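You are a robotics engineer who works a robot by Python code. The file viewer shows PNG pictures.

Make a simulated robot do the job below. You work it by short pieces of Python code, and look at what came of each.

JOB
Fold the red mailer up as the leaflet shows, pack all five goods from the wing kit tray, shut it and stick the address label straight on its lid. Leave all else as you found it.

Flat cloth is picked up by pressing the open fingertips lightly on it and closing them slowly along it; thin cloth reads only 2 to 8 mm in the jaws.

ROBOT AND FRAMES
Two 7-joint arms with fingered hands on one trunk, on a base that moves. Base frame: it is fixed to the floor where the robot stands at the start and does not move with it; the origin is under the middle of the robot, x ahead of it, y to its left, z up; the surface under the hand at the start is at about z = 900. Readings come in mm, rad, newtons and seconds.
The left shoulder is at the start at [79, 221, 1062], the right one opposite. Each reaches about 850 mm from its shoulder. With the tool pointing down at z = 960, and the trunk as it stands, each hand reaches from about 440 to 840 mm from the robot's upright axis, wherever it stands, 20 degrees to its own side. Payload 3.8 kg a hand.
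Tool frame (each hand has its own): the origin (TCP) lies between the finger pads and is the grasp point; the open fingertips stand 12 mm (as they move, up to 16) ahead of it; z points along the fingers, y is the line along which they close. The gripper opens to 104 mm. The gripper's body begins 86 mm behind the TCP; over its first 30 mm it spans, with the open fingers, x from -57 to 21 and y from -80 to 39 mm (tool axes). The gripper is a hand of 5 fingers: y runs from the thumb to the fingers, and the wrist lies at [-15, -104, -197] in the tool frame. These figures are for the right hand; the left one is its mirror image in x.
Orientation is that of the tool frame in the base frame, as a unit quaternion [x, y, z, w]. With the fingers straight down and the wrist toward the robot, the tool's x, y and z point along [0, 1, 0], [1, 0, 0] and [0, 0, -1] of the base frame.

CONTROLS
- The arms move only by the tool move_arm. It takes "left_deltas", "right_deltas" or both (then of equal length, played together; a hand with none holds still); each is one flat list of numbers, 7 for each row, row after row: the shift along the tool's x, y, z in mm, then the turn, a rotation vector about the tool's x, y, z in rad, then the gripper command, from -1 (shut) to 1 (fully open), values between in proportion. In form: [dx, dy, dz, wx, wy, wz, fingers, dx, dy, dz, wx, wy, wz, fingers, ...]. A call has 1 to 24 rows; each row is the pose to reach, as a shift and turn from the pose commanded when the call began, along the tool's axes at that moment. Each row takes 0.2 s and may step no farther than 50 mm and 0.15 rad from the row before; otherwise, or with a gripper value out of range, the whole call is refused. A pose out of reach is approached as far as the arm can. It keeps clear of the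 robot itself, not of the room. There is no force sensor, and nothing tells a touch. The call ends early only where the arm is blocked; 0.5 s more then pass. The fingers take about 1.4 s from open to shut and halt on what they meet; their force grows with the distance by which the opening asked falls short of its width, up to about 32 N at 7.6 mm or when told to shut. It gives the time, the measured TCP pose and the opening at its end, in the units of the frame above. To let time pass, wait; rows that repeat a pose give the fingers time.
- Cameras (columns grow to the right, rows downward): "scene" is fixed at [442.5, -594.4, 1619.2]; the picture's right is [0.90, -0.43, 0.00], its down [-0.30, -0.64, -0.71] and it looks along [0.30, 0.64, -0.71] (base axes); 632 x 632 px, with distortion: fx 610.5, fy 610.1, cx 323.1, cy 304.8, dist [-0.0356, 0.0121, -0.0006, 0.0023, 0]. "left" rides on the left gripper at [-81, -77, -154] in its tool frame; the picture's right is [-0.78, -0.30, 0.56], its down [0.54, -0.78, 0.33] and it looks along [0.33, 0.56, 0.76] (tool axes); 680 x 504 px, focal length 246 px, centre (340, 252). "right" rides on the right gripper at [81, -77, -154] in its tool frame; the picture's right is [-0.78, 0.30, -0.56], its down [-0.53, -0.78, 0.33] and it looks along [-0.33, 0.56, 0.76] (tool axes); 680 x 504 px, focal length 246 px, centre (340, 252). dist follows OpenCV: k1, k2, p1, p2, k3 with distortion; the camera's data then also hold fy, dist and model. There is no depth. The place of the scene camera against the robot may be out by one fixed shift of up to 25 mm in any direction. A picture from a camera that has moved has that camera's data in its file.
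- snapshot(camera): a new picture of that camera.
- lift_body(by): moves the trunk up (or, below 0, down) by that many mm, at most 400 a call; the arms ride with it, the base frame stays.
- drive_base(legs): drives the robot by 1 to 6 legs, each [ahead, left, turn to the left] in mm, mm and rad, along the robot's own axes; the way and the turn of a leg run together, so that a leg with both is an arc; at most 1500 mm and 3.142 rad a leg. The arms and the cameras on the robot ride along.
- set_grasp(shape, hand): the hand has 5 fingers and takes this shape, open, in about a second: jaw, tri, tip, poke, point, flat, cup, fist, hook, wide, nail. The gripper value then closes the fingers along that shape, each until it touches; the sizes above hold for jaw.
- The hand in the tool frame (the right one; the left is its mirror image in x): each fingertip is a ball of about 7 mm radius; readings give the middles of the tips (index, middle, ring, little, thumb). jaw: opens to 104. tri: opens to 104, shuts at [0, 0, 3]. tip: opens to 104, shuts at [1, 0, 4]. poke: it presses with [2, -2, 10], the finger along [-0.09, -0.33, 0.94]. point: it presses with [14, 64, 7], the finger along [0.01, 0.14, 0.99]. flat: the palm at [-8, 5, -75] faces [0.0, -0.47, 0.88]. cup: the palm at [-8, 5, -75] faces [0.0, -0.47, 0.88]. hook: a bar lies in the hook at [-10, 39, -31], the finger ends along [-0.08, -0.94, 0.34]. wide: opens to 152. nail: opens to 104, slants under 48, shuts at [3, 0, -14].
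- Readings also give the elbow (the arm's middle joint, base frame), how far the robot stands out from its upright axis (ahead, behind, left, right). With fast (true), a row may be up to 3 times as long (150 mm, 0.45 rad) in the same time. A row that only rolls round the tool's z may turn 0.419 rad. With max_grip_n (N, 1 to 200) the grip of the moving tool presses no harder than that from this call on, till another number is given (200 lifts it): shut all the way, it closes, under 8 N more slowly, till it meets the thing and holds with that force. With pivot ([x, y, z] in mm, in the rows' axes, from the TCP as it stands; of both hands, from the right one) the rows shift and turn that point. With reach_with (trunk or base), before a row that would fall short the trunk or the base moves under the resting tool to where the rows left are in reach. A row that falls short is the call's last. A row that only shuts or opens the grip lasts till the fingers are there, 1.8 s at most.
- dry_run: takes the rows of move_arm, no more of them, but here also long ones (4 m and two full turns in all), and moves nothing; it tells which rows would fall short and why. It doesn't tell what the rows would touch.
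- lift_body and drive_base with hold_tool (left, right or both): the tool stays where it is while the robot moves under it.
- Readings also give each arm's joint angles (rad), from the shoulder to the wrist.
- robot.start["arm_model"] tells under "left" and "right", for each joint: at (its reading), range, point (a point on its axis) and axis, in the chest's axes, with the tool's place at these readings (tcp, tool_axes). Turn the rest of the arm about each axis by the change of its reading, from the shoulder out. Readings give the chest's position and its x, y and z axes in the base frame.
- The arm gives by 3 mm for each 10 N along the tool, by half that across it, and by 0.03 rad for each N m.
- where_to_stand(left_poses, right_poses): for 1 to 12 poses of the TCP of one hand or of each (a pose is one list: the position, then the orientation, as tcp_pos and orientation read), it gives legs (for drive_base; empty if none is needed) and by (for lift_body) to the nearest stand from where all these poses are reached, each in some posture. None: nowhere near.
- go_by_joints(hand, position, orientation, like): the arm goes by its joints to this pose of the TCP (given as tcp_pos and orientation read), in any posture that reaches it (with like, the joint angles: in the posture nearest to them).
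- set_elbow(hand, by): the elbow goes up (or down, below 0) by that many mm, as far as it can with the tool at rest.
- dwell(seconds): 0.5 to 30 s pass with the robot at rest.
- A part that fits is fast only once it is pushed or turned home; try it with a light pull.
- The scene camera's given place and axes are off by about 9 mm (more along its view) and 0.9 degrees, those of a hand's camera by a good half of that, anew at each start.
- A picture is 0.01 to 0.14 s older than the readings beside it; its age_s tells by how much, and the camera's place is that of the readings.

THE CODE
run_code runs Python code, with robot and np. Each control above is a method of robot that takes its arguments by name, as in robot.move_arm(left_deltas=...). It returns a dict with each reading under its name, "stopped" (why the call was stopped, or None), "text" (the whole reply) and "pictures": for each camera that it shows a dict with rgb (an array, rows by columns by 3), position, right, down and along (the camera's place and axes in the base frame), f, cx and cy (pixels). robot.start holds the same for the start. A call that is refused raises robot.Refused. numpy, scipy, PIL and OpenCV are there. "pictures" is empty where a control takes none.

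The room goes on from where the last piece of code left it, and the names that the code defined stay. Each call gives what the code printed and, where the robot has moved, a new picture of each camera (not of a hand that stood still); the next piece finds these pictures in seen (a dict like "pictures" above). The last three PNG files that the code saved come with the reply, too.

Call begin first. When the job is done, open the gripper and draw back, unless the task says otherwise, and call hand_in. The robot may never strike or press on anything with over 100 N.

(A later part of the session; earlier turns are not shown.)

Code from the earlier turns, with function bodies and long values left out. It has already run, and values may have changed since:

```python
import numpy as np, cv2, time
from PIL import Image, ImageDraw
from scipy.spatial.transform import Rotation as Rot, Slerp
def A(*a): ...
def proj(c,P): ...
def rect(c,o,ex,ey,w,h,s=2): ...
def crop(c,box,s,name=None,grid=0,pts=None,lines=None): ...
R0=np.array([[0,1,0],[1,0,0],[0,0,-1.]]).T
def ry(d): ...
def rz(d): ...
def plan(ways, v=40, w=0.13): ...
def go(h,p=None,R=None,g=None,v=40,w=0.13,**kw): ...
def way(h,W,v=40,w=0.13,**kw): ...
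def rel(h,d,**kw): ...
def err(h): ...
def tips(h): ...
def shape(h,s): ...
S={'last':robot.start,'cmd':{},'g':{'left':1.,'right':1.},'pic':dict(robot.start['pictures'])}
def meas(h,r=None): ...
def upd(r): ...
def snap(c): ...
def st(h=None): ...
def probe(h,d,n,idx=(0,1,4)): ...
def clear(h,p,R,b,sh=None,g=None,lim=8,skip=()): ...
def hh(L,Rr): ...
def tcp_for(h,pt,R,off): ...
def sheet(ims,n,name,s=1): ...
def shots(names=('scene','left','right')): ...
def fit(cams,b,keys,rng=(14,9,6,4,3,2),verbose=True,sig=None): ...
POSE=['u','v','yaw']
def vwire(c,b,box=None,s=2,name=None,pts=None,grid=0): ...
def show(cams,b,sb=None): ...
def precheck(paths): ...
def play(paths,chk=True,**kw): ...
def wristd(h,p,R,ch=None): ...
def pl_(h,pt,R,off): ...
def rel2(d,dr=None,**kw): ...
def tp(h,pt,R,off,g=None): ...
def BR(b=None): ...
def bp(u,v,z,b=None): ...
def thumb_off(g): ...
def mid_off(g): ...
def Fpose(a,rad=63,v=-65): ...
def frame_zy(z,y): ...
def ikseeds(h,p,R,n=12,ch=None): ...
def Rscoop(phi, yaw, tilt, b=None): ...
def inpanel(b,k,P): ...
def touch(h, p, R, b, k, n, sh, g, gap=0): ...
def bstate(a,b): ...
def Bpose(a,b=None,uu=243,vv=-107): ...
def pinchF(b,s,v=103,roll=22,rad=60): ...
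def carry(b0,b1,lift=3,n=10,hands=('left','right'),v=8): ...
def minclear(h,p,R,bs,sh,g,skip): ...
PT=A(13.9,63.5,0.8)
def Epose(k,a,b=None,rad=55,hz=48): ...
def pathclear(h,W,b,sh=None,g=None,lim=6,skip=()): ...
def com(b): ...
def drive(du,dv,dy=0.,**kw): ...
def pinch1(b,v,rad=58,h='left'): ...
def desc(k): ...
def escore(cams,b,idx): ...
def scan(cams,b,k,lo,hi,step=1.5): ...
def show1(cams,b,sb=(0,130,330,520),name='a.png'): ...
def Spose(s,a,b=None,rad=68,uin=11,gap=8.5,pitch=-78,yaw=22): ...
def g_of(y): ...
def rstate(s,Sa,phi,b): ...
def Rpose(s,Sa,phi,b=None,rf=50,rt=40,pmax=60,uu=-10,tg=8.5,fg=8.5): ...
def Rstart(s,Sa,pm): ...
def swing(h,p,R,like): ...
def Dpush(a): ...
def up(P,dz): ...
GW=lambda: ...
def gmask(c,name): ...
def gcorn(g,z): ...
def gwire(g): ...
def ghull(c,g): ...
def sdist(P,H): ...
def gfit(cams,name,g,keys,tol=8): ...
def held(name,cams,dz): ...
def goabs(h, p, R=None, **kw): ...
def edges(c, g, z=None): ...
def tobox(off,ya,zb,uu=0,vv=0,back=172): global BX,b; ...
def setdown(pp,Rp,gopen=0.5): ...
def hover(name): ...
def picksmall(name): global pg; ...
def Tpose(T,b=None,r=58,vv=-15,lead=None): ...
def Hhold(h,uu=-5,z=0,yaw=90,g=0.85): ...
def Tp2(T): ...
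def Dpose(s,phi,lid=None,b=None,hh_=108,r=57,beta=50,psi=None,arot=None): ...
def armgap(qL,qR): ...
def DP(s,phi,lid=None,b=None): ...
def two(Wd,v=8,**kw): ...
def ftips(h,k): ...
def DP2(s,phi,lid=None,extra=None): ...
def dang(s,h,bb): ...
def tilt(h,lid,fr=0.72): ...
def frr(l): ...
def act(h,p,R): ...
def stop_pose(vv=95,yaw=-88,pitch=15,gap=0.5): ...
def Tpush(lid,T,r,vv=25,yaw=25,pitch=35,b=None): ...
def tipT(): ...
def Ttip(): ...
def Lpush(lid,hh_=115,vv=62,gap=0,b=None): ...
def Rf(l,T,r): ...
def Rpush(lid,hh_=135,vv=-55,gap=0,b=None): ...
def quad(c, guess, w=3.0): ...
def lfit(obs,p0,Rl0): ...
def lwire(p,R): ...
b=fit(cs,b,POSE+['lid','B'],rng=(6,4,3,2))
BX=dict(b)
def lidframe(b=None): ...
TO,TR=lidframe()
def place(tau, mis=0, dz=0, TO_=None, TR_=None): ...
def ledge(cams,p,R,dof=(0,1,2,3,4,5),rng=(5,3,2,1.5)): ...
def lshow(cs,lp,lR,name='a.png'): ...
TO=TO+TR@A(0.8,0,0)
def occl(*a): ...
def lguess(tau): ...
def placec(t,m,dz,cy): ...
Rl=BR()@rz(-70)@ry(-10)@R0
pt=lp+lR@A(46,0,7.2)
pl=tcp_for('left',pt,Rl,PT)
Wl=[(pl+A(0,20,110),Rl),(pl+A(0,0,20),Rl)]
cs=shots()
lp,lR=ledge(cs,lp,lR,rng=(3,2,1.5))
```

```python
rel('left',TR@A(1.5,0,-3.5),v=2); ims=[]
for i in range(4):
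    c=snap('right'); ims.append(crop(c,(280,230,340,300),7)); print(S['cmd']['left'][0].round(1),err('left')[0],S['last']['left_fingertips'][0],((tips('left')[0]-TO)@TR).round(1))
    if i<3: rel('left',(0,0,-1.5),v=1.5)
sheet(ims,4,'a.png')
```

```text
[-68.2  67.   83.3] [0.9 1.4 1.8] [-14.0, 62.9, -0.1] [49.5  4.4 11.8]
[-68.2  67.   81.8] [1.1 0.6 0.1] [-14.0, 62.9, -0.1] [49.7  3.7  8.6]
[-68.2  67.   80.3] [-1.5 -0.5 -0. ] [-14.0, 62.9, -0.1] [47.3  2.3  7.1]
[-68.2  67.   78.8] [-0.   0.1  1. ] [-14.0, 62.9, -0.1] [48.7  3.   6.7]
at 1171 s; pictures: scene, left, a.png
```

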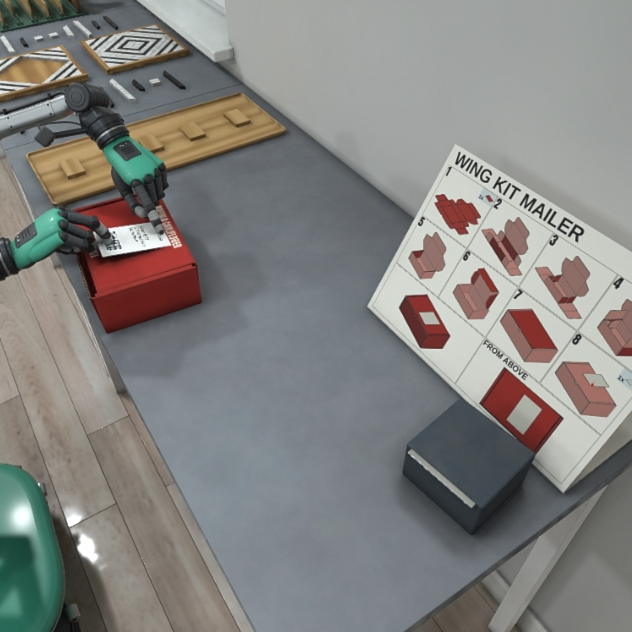

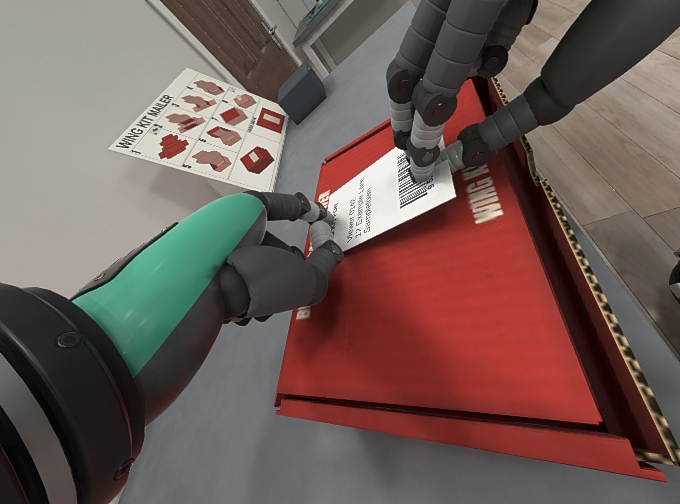

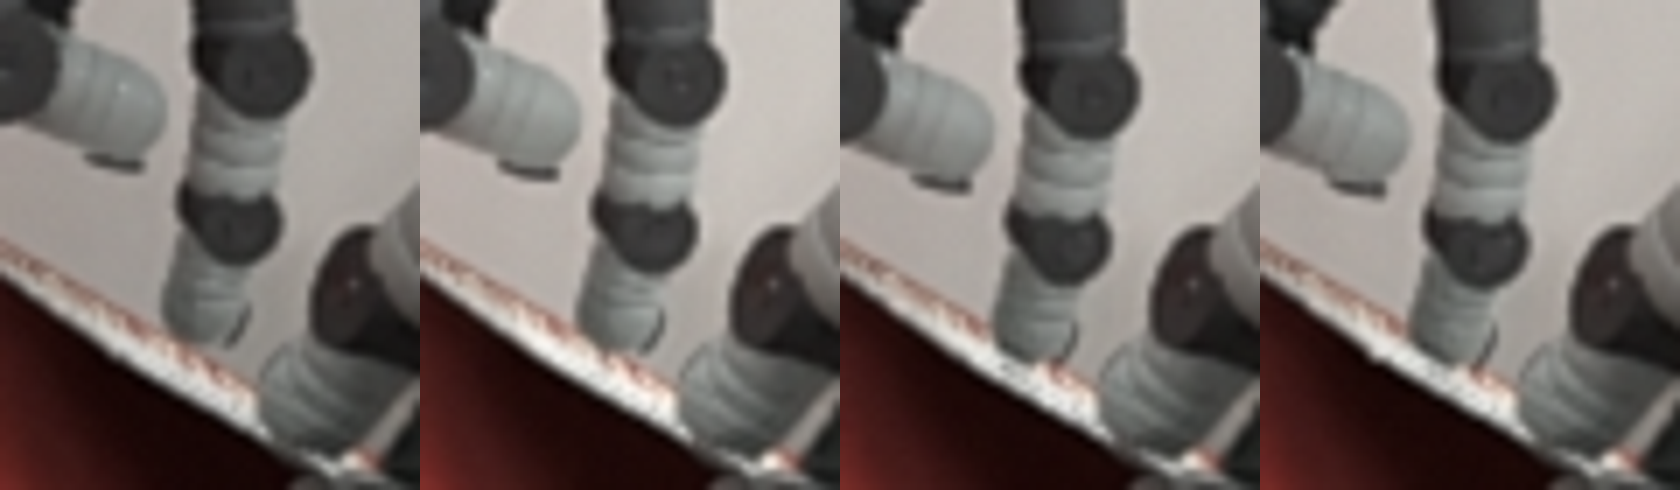

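```python
rel('left',(0,0,-1.3),v=1.5)
p,R=S['cmd']['right']
Wr=[(p+TR@A(-0.5,0,1),R,-0.9),(p+TR@A(-1,0,3),R,-0.8),(p+TR@A(-2,0,5),R,-0.7),(p+TR@A(-3,0,7),R,-0.6)]
print(pathclear('right',Wr,BX,'tri',lim=8))
way('right',Wr,v=1.5,max_grip_n=200); upd(robot.dwell(seconds=0.6)); print(S['last']['right_fingertips'],((tips('right')[[0,1,4]]-TO)@TR).round(1))
c1=snap('left')
rel('right',TR@A(-10,0,1.5),v=2.5); upd(robot.dwell(seconds=0.6)); print(((tips('right')[[0,1,4]]-TO)@TR).round(1))
cs=shots(); sheet([crop(c1,(300,100,520,290),3.6),crop(cs[1],(300,100,520,290),3.6)],2,'b.png')
```

```text
{'F': ('th2', 4.8, '0/4'), 'lid': ('th2', 3.8, '0/4'), 'T': ('th2', 4.3, '0/4')}
[[9.5, 17.6, 2.9], [-8.7, 17.6, 4.2], [-24.7, -7.1, -55.8], [-36.1, -7.5, -62.3], [0.2, -21.1, 3.4]] [[-36.9  13.   38.9]
 [-36.   -5.2  37.8]
 [-59.5   4.4   7.3]]
[[-46.8  12.5  42. ]
 [-45.8  -5.7  40.9]
 [-68.1   4.2  11.7]]
at 1176 s; pictures: scene, right, left, b.png
```

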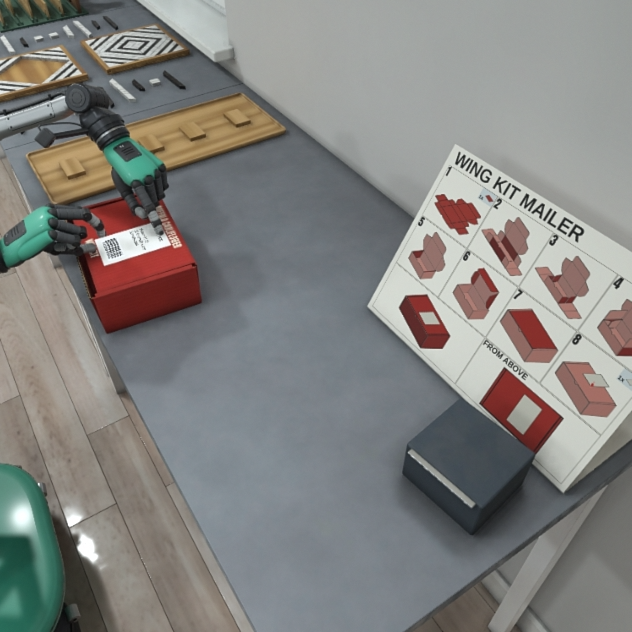

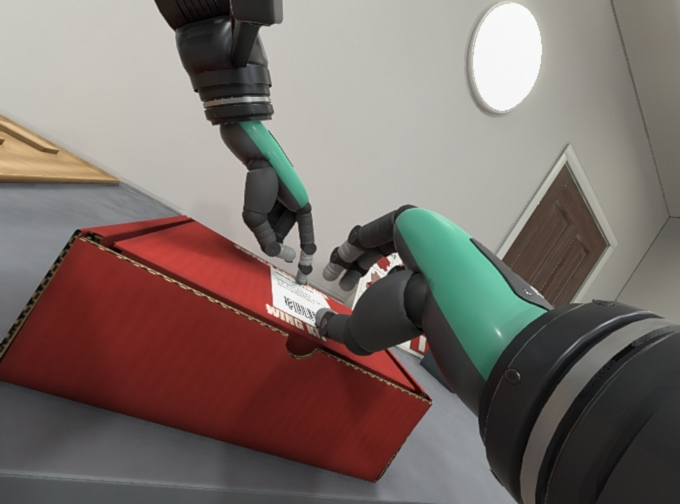

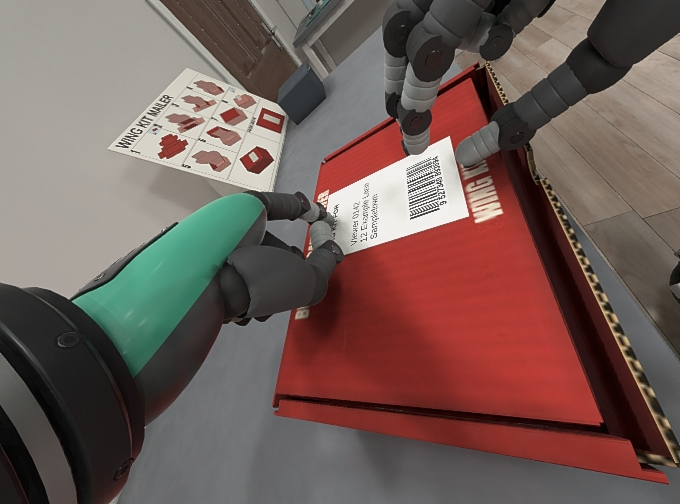

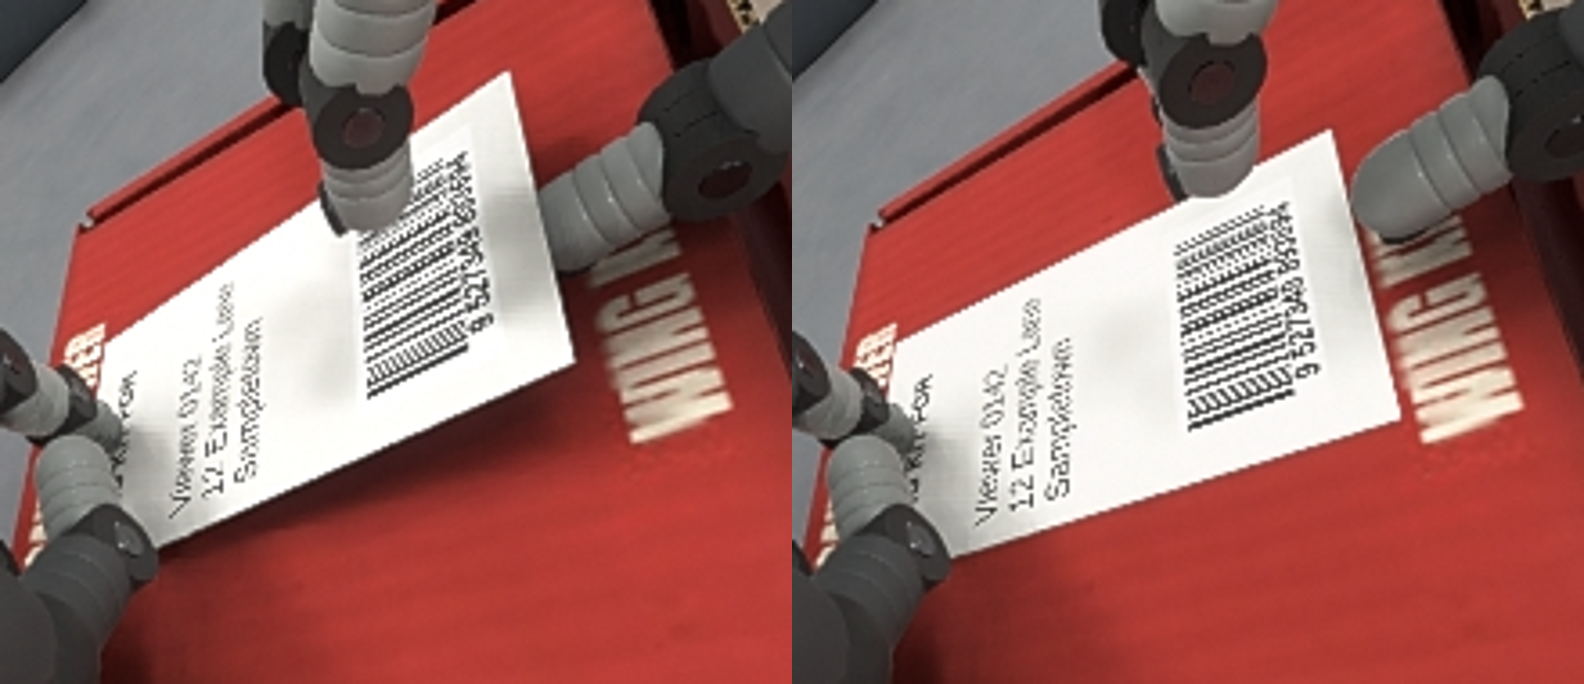

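```python
rel('right',TR@A(-5,0,20),v=6); 
go('right',TO+TR@A(-70,-90,110),BR()@rz(15)@ry(-15)@R0,v=20); shape('right','point'); st('right')
cs=shots(); b=fit(cs,b,POSE+['lid','B'],rng=(4,3,2)); BX=dict(b); TO,TR=lidframe(); TO=TO+TR@A(0.8,0,0)
lp,lR=ledge(cs,TO+TR@A(0,2,0),TR,dof=(0,1,5),rng=(4,3,2,1.5)); print(((lp-TO)@TR).round(1))
def lidview(c,s=3): return Image.fromarray(rect(c,TO+TR@A(100,160,0),-TR[:,1],-TR[:,0],280,200,s))
sheet([lidview(c) for c in cs],2,'a.png')
```

```text
right point p [-198.7  -75.4  193.4] err [-1.1 -0.3  0.9] [-0.  -0.2  0.1] w 0.3 q [ 1.37  0.82 -0.87  2.16  0.87 -1.53  0.87] elb [-475. -370.  197.]
fit u=-120.6 v=27.2 yaw=-6.5 lid=95.1 B=86.9 rms 0.27
n [74, 64, 76] med 0.52 yaw/tilt/roll vs lid [0.3 0.  0. ] far corners [[57.4, 40.2, 0.0], [57.8, -35.4, 0.0]]
[ 0.6  2.1 -0. ]
at 1181 s; pictures: scene, right, a.png
```

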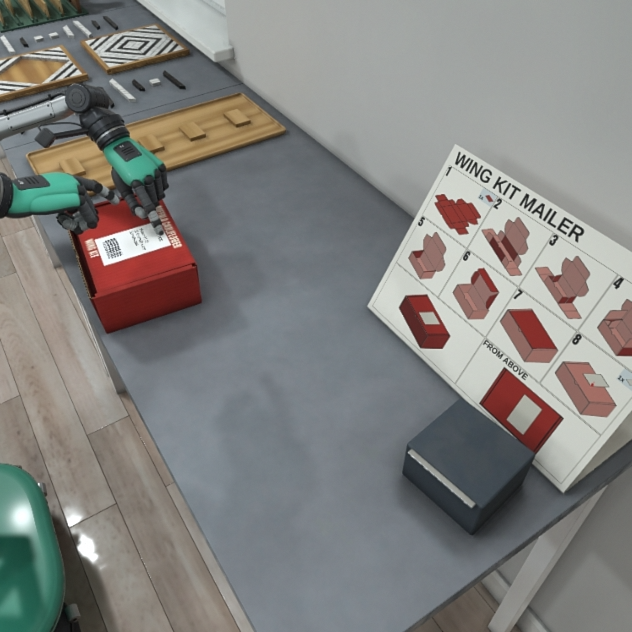

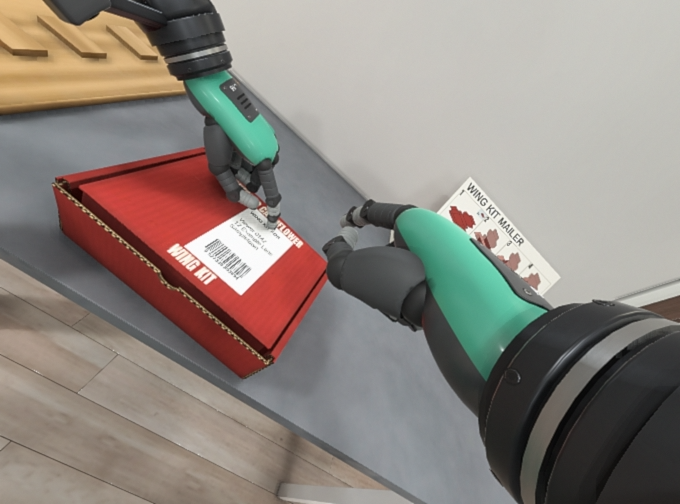

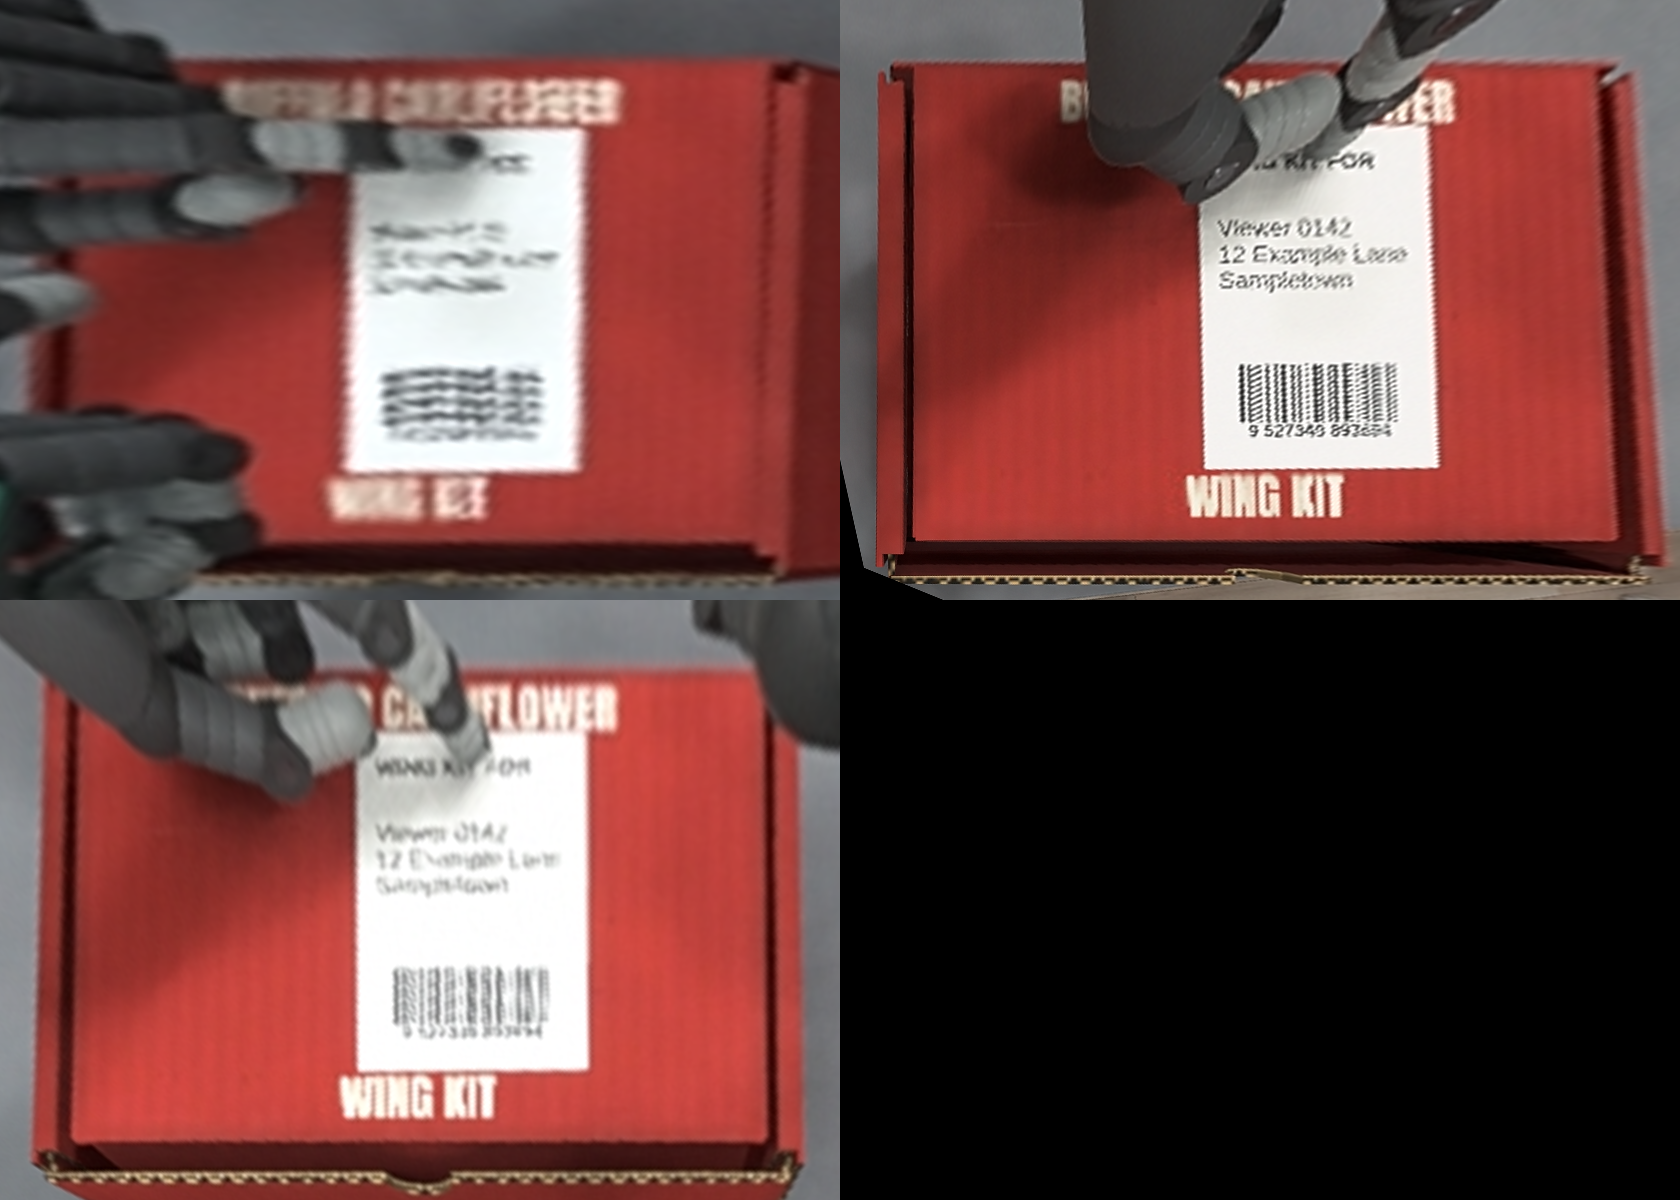

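```python
Rp_=BR()@rz(20)@ry(-8)@R0
def lpress(x,y,z): return tcp_for('right',lp+TR@A(x,y,z),Rp_,PT),Rp_
print(hh(meas('left')+('point',1),lpress(-8,-4,5)+('point',1)),clear('right',*lpress(-8,-4,7.5),BX,'point',1,lim=15))
rel('left',(0,0,-2),v=1.5)
way('right',[lpress(-12,-6,60),lpress(-8,-4,14)],v=15); go('right',*lpress(-8,-4,8),v=3)
probe('right',(0,0,-2),4,idx=(0,)); upd(robot.dwell(seconds=2)); print(((tips('right')[0]-lp)@TR).round(1),err('left')[0])
rel('left',(0,0,12),v=4); rel('left',BR()@A(0,60,90),v=20)
cs=shots(); b=fit(cs,b,POSE+['lid','B'],rng=(4,3,2)); l2=ledge(cs,lp,lR,dof=(0,1,5),rng=(4,3,2,1.5))
```

```text
(43.7, 'idx3', 'idx3') {'lid': ('idx3', 1.3)}
[-182.9  -23.5   80.2] err [-0.3  0.1  0.6] [-0.1 -0.1  0. ] fk [-0.9 -0.6  1.1] [[13.4, 62.2, -0.6]]
[-182.9  -23.5   78.2] err [-1.  -1.2  0.4] [ 0.  -0.1 -0.1] fk [-1.1 -0.9  2.1] [[13.4, 62.2, -0.6]]
[-182.9  -23.5   76.2] err [-2.1 -0.9  1.4] [ 0.1 -0.2 -0.1] fk [-1.5 -1.1  2.2] [[14.2, 62.7, -0.8]]
[-182.9  -23.5   74.2] err [-1.2 -0.   3.7] [ 0.1 -0.5  0. ] fk [-1.8 -0.1  2.2] [[13.2, 63.0, -0.4]]
[-10.4  -4.7   6.2] [-0.4 -0.1  2. ]
fit u=-121.1 v=27.2 yaw=-6.5 lid=96.5 B=85.9 rms 0.24
n [52, 76, 59] med 0.34 yaw/tilt/roll vs lid [0.4 0.  0. ] far corners [[57.0, 41.1, -0.0], [57.5, -34.5, -0.0]]
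at 1192 s; pictures: scene, right, left
```

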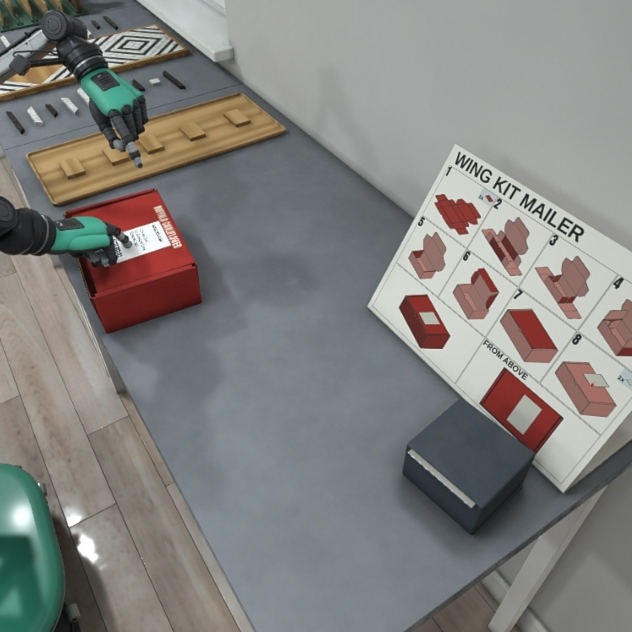

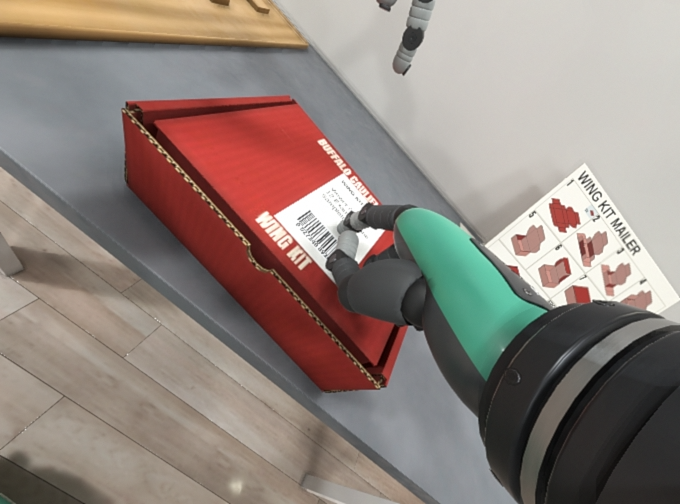

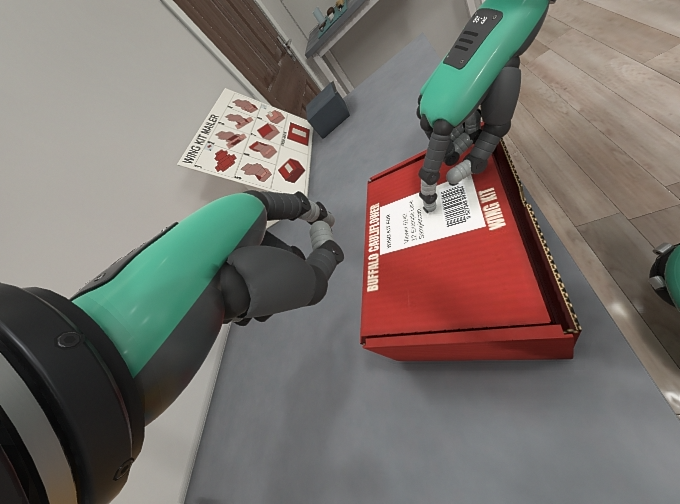

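```python
go('right',*lpress(-8,-4,14),v=5)
for x,y in [(0,0),(44,26),(44,0),(44,-26),(0,-26),(-44,-26),(-44,0),(-44,26),(0,26)]:
    go('right',*lpress(x+1,y,14),v=18); go('right',*lpress(x+1,y,-1),v=4); upd(robot.dwell(seconds=1.0))
    print(x,y,err('right')[0],((tips('right')[0]-lp)@TR).round(1)); go('right',*lpress(x+1,y,14),v=6)
go('right',*lpress(-20,-60,90),v=20); upd(robot.dwell(seconds=1))
cs=shots(); b=fit(cs,b,POSE+['lid','B'],rng=(4,3,2)); BX=dict(b); TO,TR=lidframe(); TO=TO+TR@A(0.8,0,0); lp,lR=ledge(cs,TO+TR@A(0,2,0),TR,dof=(0,1,5),rng=(4,3,2,1.5))
sheet([lidview(c) for c in cs],2,'a.png')
```

```text
0 0 [-1.3  0.6  3.3] [-0.7  0.2  3.5]
44 26 [0.1 0.6 2.3] [45.6 26.1  3.6]
44 0 [-2.4  0.2  3.5] [43.5 -0.7  4.1]
44 -26 [-1.8 -0.3  4.1] [ 42.6 -27.2   4.8]
0 -26 [0.9 0.9 1.8] [  0.5 -25.7   3.4]
-44 -26 [-0.5  0.7  3.5] [-43.4 -24.9   4.2]
-44 0 [-0.5  0.6  4. ] [-42.8  -0.3   4.3]
-44 26 [0.2 0.1 2.4] [-44.1  26.1   2.6]
0 26 [-0.8 -0.3  2.6] [-1.  25.7  3.4]
fit u=-121.3 v=27.1 yaw=-6.5 lid=97.2 B=85.9 rms 0.25
n [84, 88, 80] med 0.42 yaw/tilt/roll vs lid [0.4 0.  0. ] far corners [[56.5, 41.9, 0.0], [57.1, -33.7, 0.0]]
at 1234 s; pictures: scene, right, a.png
```

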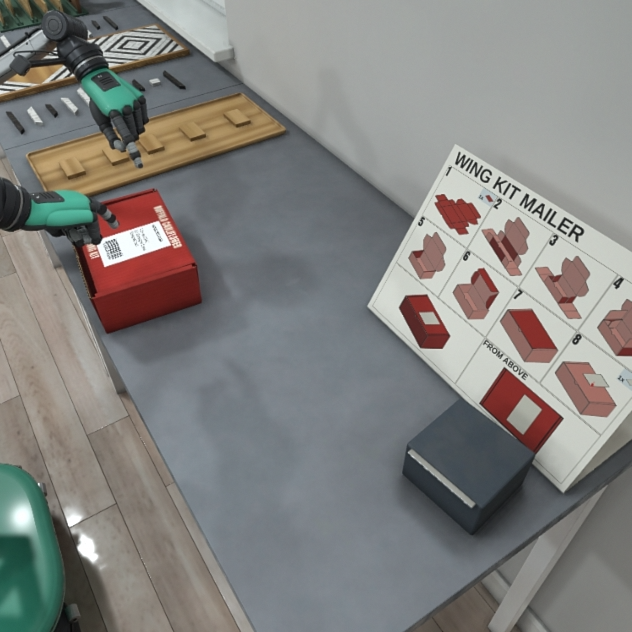

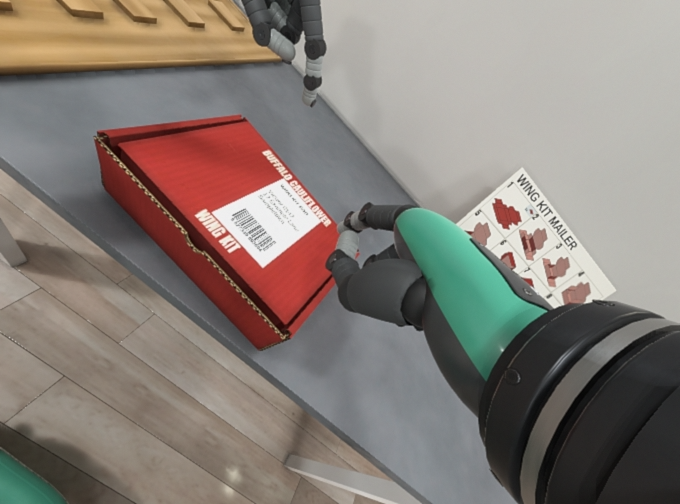

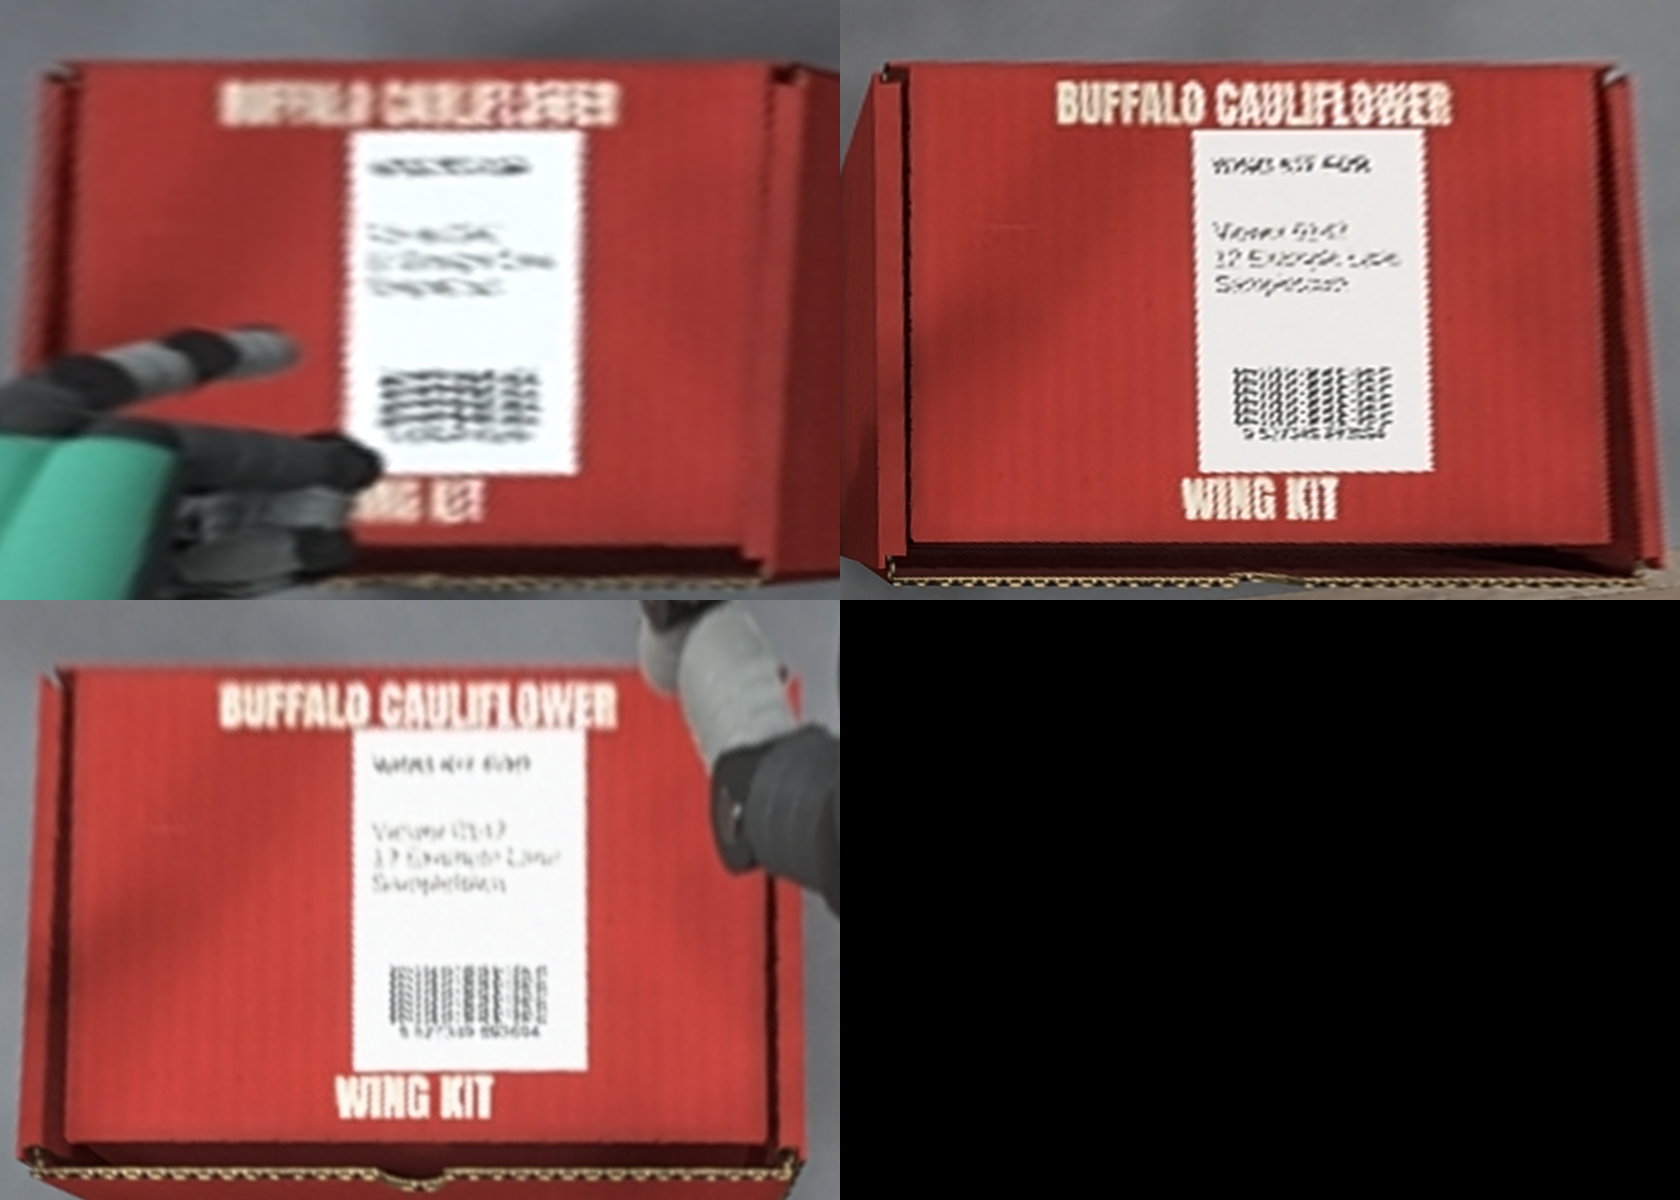

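```python
before=[lidview(c,4) for c in cs]
Rl=BR()@rz(-70)@ry(-10)@R0
def lhold(z): return tcp_for('left',TO+TR@A(20,95,z),Rl,PT),Rl
print(hh(lhold(0)+('point',1),lpress(0,15,3)+('point',1)))
way('left',[lhold(50),lhold(14)],v=18); go('left',*lhold(-1),v=4)
way('right',[lpress(0,-8,50),lpress(0,-8,14)],v=18); go('right',*lpress(0,-8,2.5),v=4); print(err('right')[0])
c1=snap('left'); go('right',*lpress(0,-20,2.5),v=2); print(err('right')[0],((tips('right')[0]-lp)@TR).round(1)); c2=snap('left')
go('right',*lpress(0,-20,14),v=5); go('left',*lhold(14),v=5)
two({'left':[(lhold(110)[0]+BR()@A(0,10,0),Rl)],'right':[lpress(-20,-60,90)]},v=20); upd(robot.dwell(seconds=1))
cs=shots(); b=fit(cs,b,POSE+['lid','B'],rng=(4,3,2)); l2=ledge(cs,lp,lR,dof=(0,1,5),rng=(8,4,3,2,1.5))
sheet([before[1],lidview(cs[1],4),lidview(c1,4),lidview(c2,4)],2,'a.png',0.8)
```

```text
(64.7, 'idx3', 'idx3')
[0.2 0.6 2.2]
[-0.2  0.4  2.5] [ -0.5 -19.3   7.4]
fit u=-121.9 v=27.4 yaw=-6.5 lid=97.9 B=85.5 rms 0.23
n [85, 88, 80] med 0.45 yaw/tilt/roll vs lid [-0.  0.  0.] far corners [[56.9, 41.9, 0.0], [56.8, -33.7, 0.0]]
at 1246 s; pictures: scene, right, left, a.png
```

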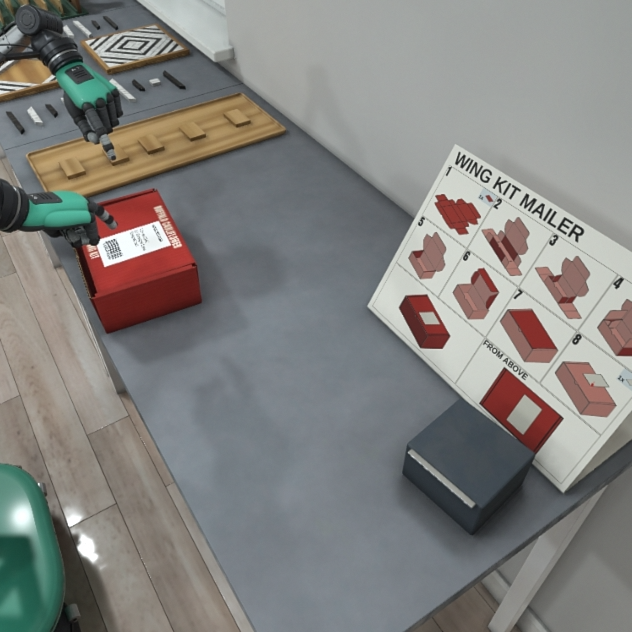

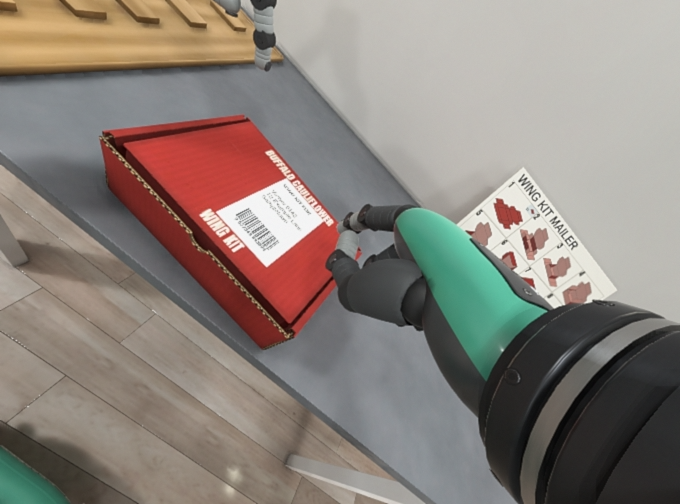

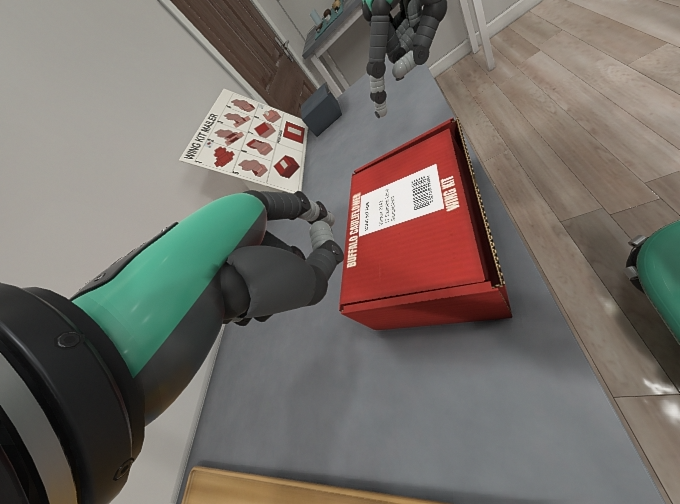

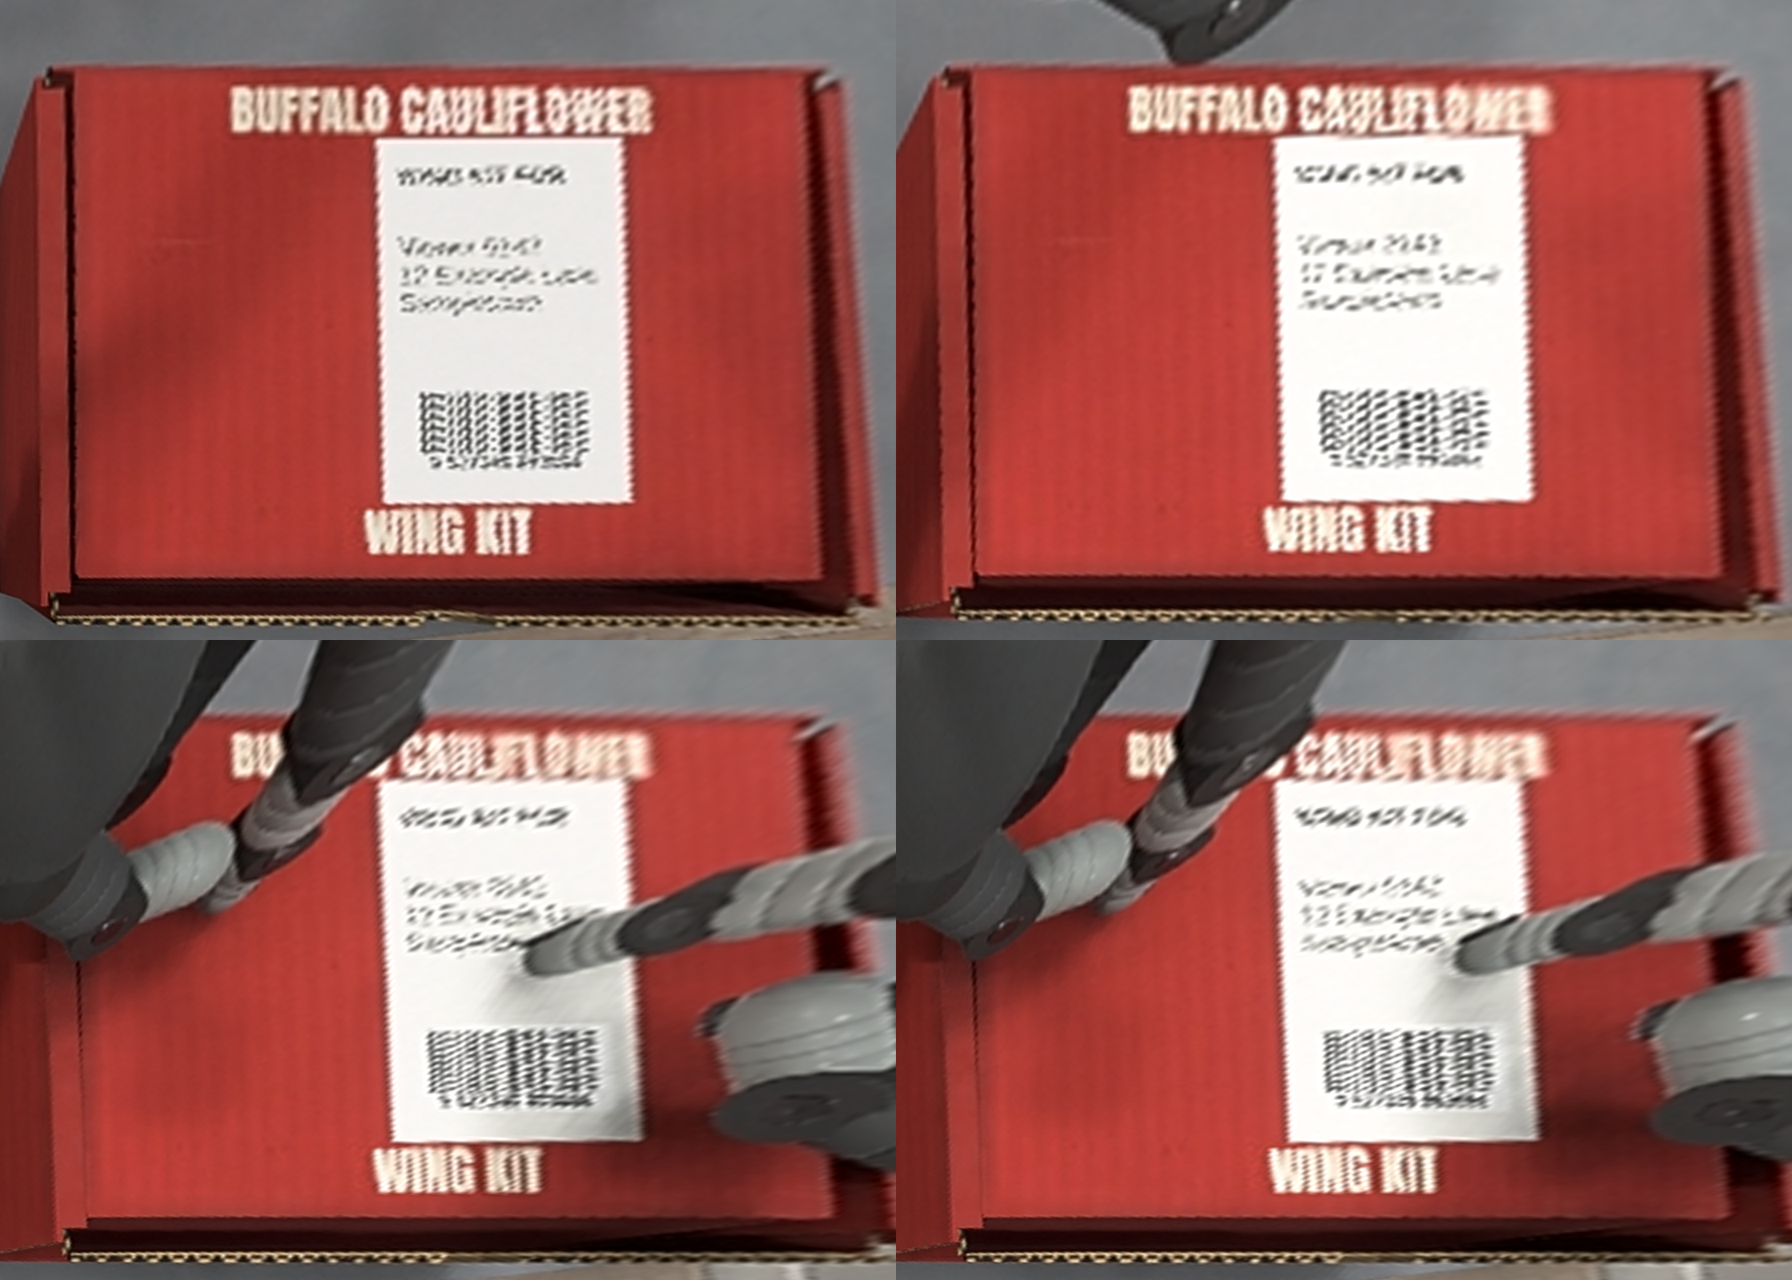

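```python
lp6,lR6=ledge(cs,lp,lR,rng=(3,2,1.5)); print(lp6.round(1),Rot.from_matrix(lR6).as_euler('ZYX',degrees=True).round(1))
V=list(cs)
go('right',bp(-120,-170,120),BR()@rz(20)@ry(-40)@R0,v=25); V.append(snap('right'))
go('left',bp(-110,190,130),BR()@rz(-25)@ry(-35)@R0,v=25); V.append(snap('left')); V.append(snap('scene'))
b3=fit(V,dict(b,F=85.3,lid=96),POSE+['lid','B'],rng=(4,3,2))
lp6,lR6=ledge(V[3:],lp6,lR6,rng=(3,2,1.5)); print(lp6.round(1),Rot.from_matrix(lR6).as_euler('ZYX',degrees=True).round(1))
def around(c,hw,s):
    q=proj(c,bp(0,0,55)).round().astype(int); return crop(c,(q[0]-hw,q[1]-hw,q[0]+hw,q[1]+hw),s)
sheet([around(V[3],150,2.9),around(V[4],150,2.9)],2,'a.png'); around(V[5],90,5).save('b.png')
```

```text
n [83, 88, 79] med 0.27 yaw/tilt/roll vs lid [0.2 0.5 0.4] far corners [[56.1, 42.0, 1.2], [56.4, -33.6, 0.7]]
[-116.8    9.4   82.2] [-6.2 -2.6  0.4]
DRY RUN: ['right hand would fall short: row 4, 5 (row 4: joint 4 at its end (1 is at the shoulder); short by 12.0 mm and 0.07 rad; the last pose is in reach with the trunk moved by 50.0 mm; with reach_with the robot looks for a place from which the rows are in reach)']
Traceback (most recent call last):
  File "code222", line 3, in <module>
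    go('right',bp(-120,-170,120),BR()@rz(20)@ry(-40)@R0,v=25); V.append(snap('right'))
    ~~^^^^^^^^^^^^^^^^^^^^^^^^^^^^^^^^^^^^^^^^^^^^^^^^^^^^^^^
Halt
at 1246 s; pictures: scene
```

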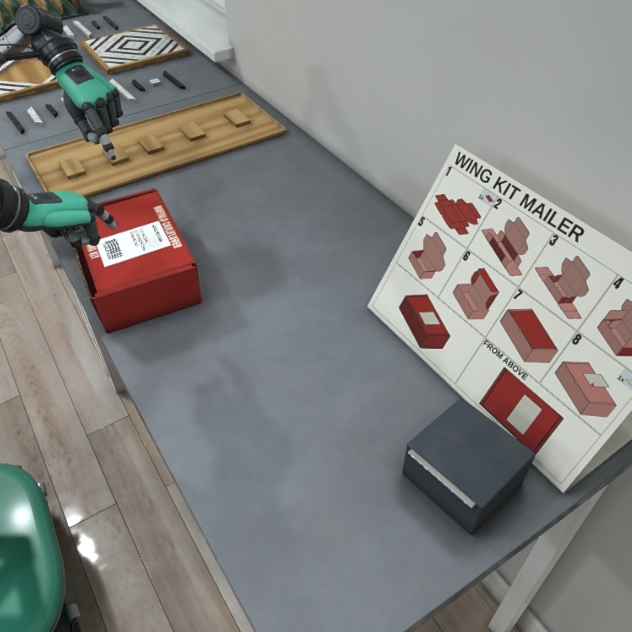

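```python
two({'left':[(A(-190,250,230),rz(-30)@ry(-10)@R0)],'right':[(A(-200,-230,230),rz(15)@ry(-10)@R0)]},v=25)
shape('left','jaw'); shape('right','jaw')
V=shots()
drive(-150,0,0); upd(robot.dwell(seconds=20))
V2=shots(); st('left'); st('right')
b3=fit(V,dict(b,F=85.3,lid=96.5),POSE+['lid','B'],rng=(4,3,2)); b4=fit(V2,b3,POSE+['lid','B'],rng=(4,3,2))
x=ledge(V,lp6,lR6,rng=(3,2,1.5)); print(x[0].round(1),Rot.from_matrix(x[1]).as_euler('ZYX',degrees=True).round(1))
x=ledge(V2,*x,rng=(3,2,1.5)); print(x[0].round(1),Rot.from_matrix(x[1]).as_euler('ZYX',degrees=True).round(1))
def around(c,hw,s):
    q=proj(c,bp(0,0,55)).round().astype(int); return crop(c,(q[0]-hw,q[1]-hw,q[0]+hw,q[1]+hw),s)
sheet([around(V[1],125,3.2),around(V[2],125,3.2),around(V[0],85,4.7),around(V2[0],85,4.7)],2,'a.png')
s0=robot.start['pictures']['scene']['rgb']; s1=V2[0]['rgb']
sheet([s0,s1,np.clip(np.abs(s0.astype(float)*s1.mean()/s0.mean()-s1)*3,0,255).astype(np.uint8)],3,'b.png')
```

```text
chest [-845.   71.  254.] hd -3.8
left jaw p [-342.   259.6  229.7] err [-2.5 -0.2 -0.4] [0. 0. 0.] w 96.8 q [ 1.37  1.17 -0.69  2.04  1.42 -1.36  0.34] elb [-645.  541.  226.]
right jaw p [-350.  -219.9  229. ] err [-0.5 -0.3  0.8] [0. 0. 0.] w 101.6 q [ 1.33  1.16 -0.64  1.96  1.34 -1.4   0.36] elb [-708. -419.  221.]
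fit u=-121.0 v=26.5 yaw=-6.5 lid=96.1 B=86.0 rms 0.25
fit u=-120.0 v=26.9 yaw=-6.7 lid=95.7 B=87.0 rms 0.26
n [57, 87, 88] med 0.21 yaw/tilt/roll vs lid [0.4 1.2 1. ] far corners [[55.9, 40.5, 1.9], [56.4, -35.1, 0.6]]
[-117.1    7.8   83.3] [-6.1 -1.9  0.9]
n [88, 83, 72] med 0.22 yaw/tilt/roll vs lid [0.3 1.1 1. ] far corners [[56.2, 40.8, 1.8], [56.5, -34.8, 0.5]]
[-116.9    8.2   83. ] [-6.2 -2.   0.9]
at 1273 s; pictures: scene, right, left, a.png, b.png
```

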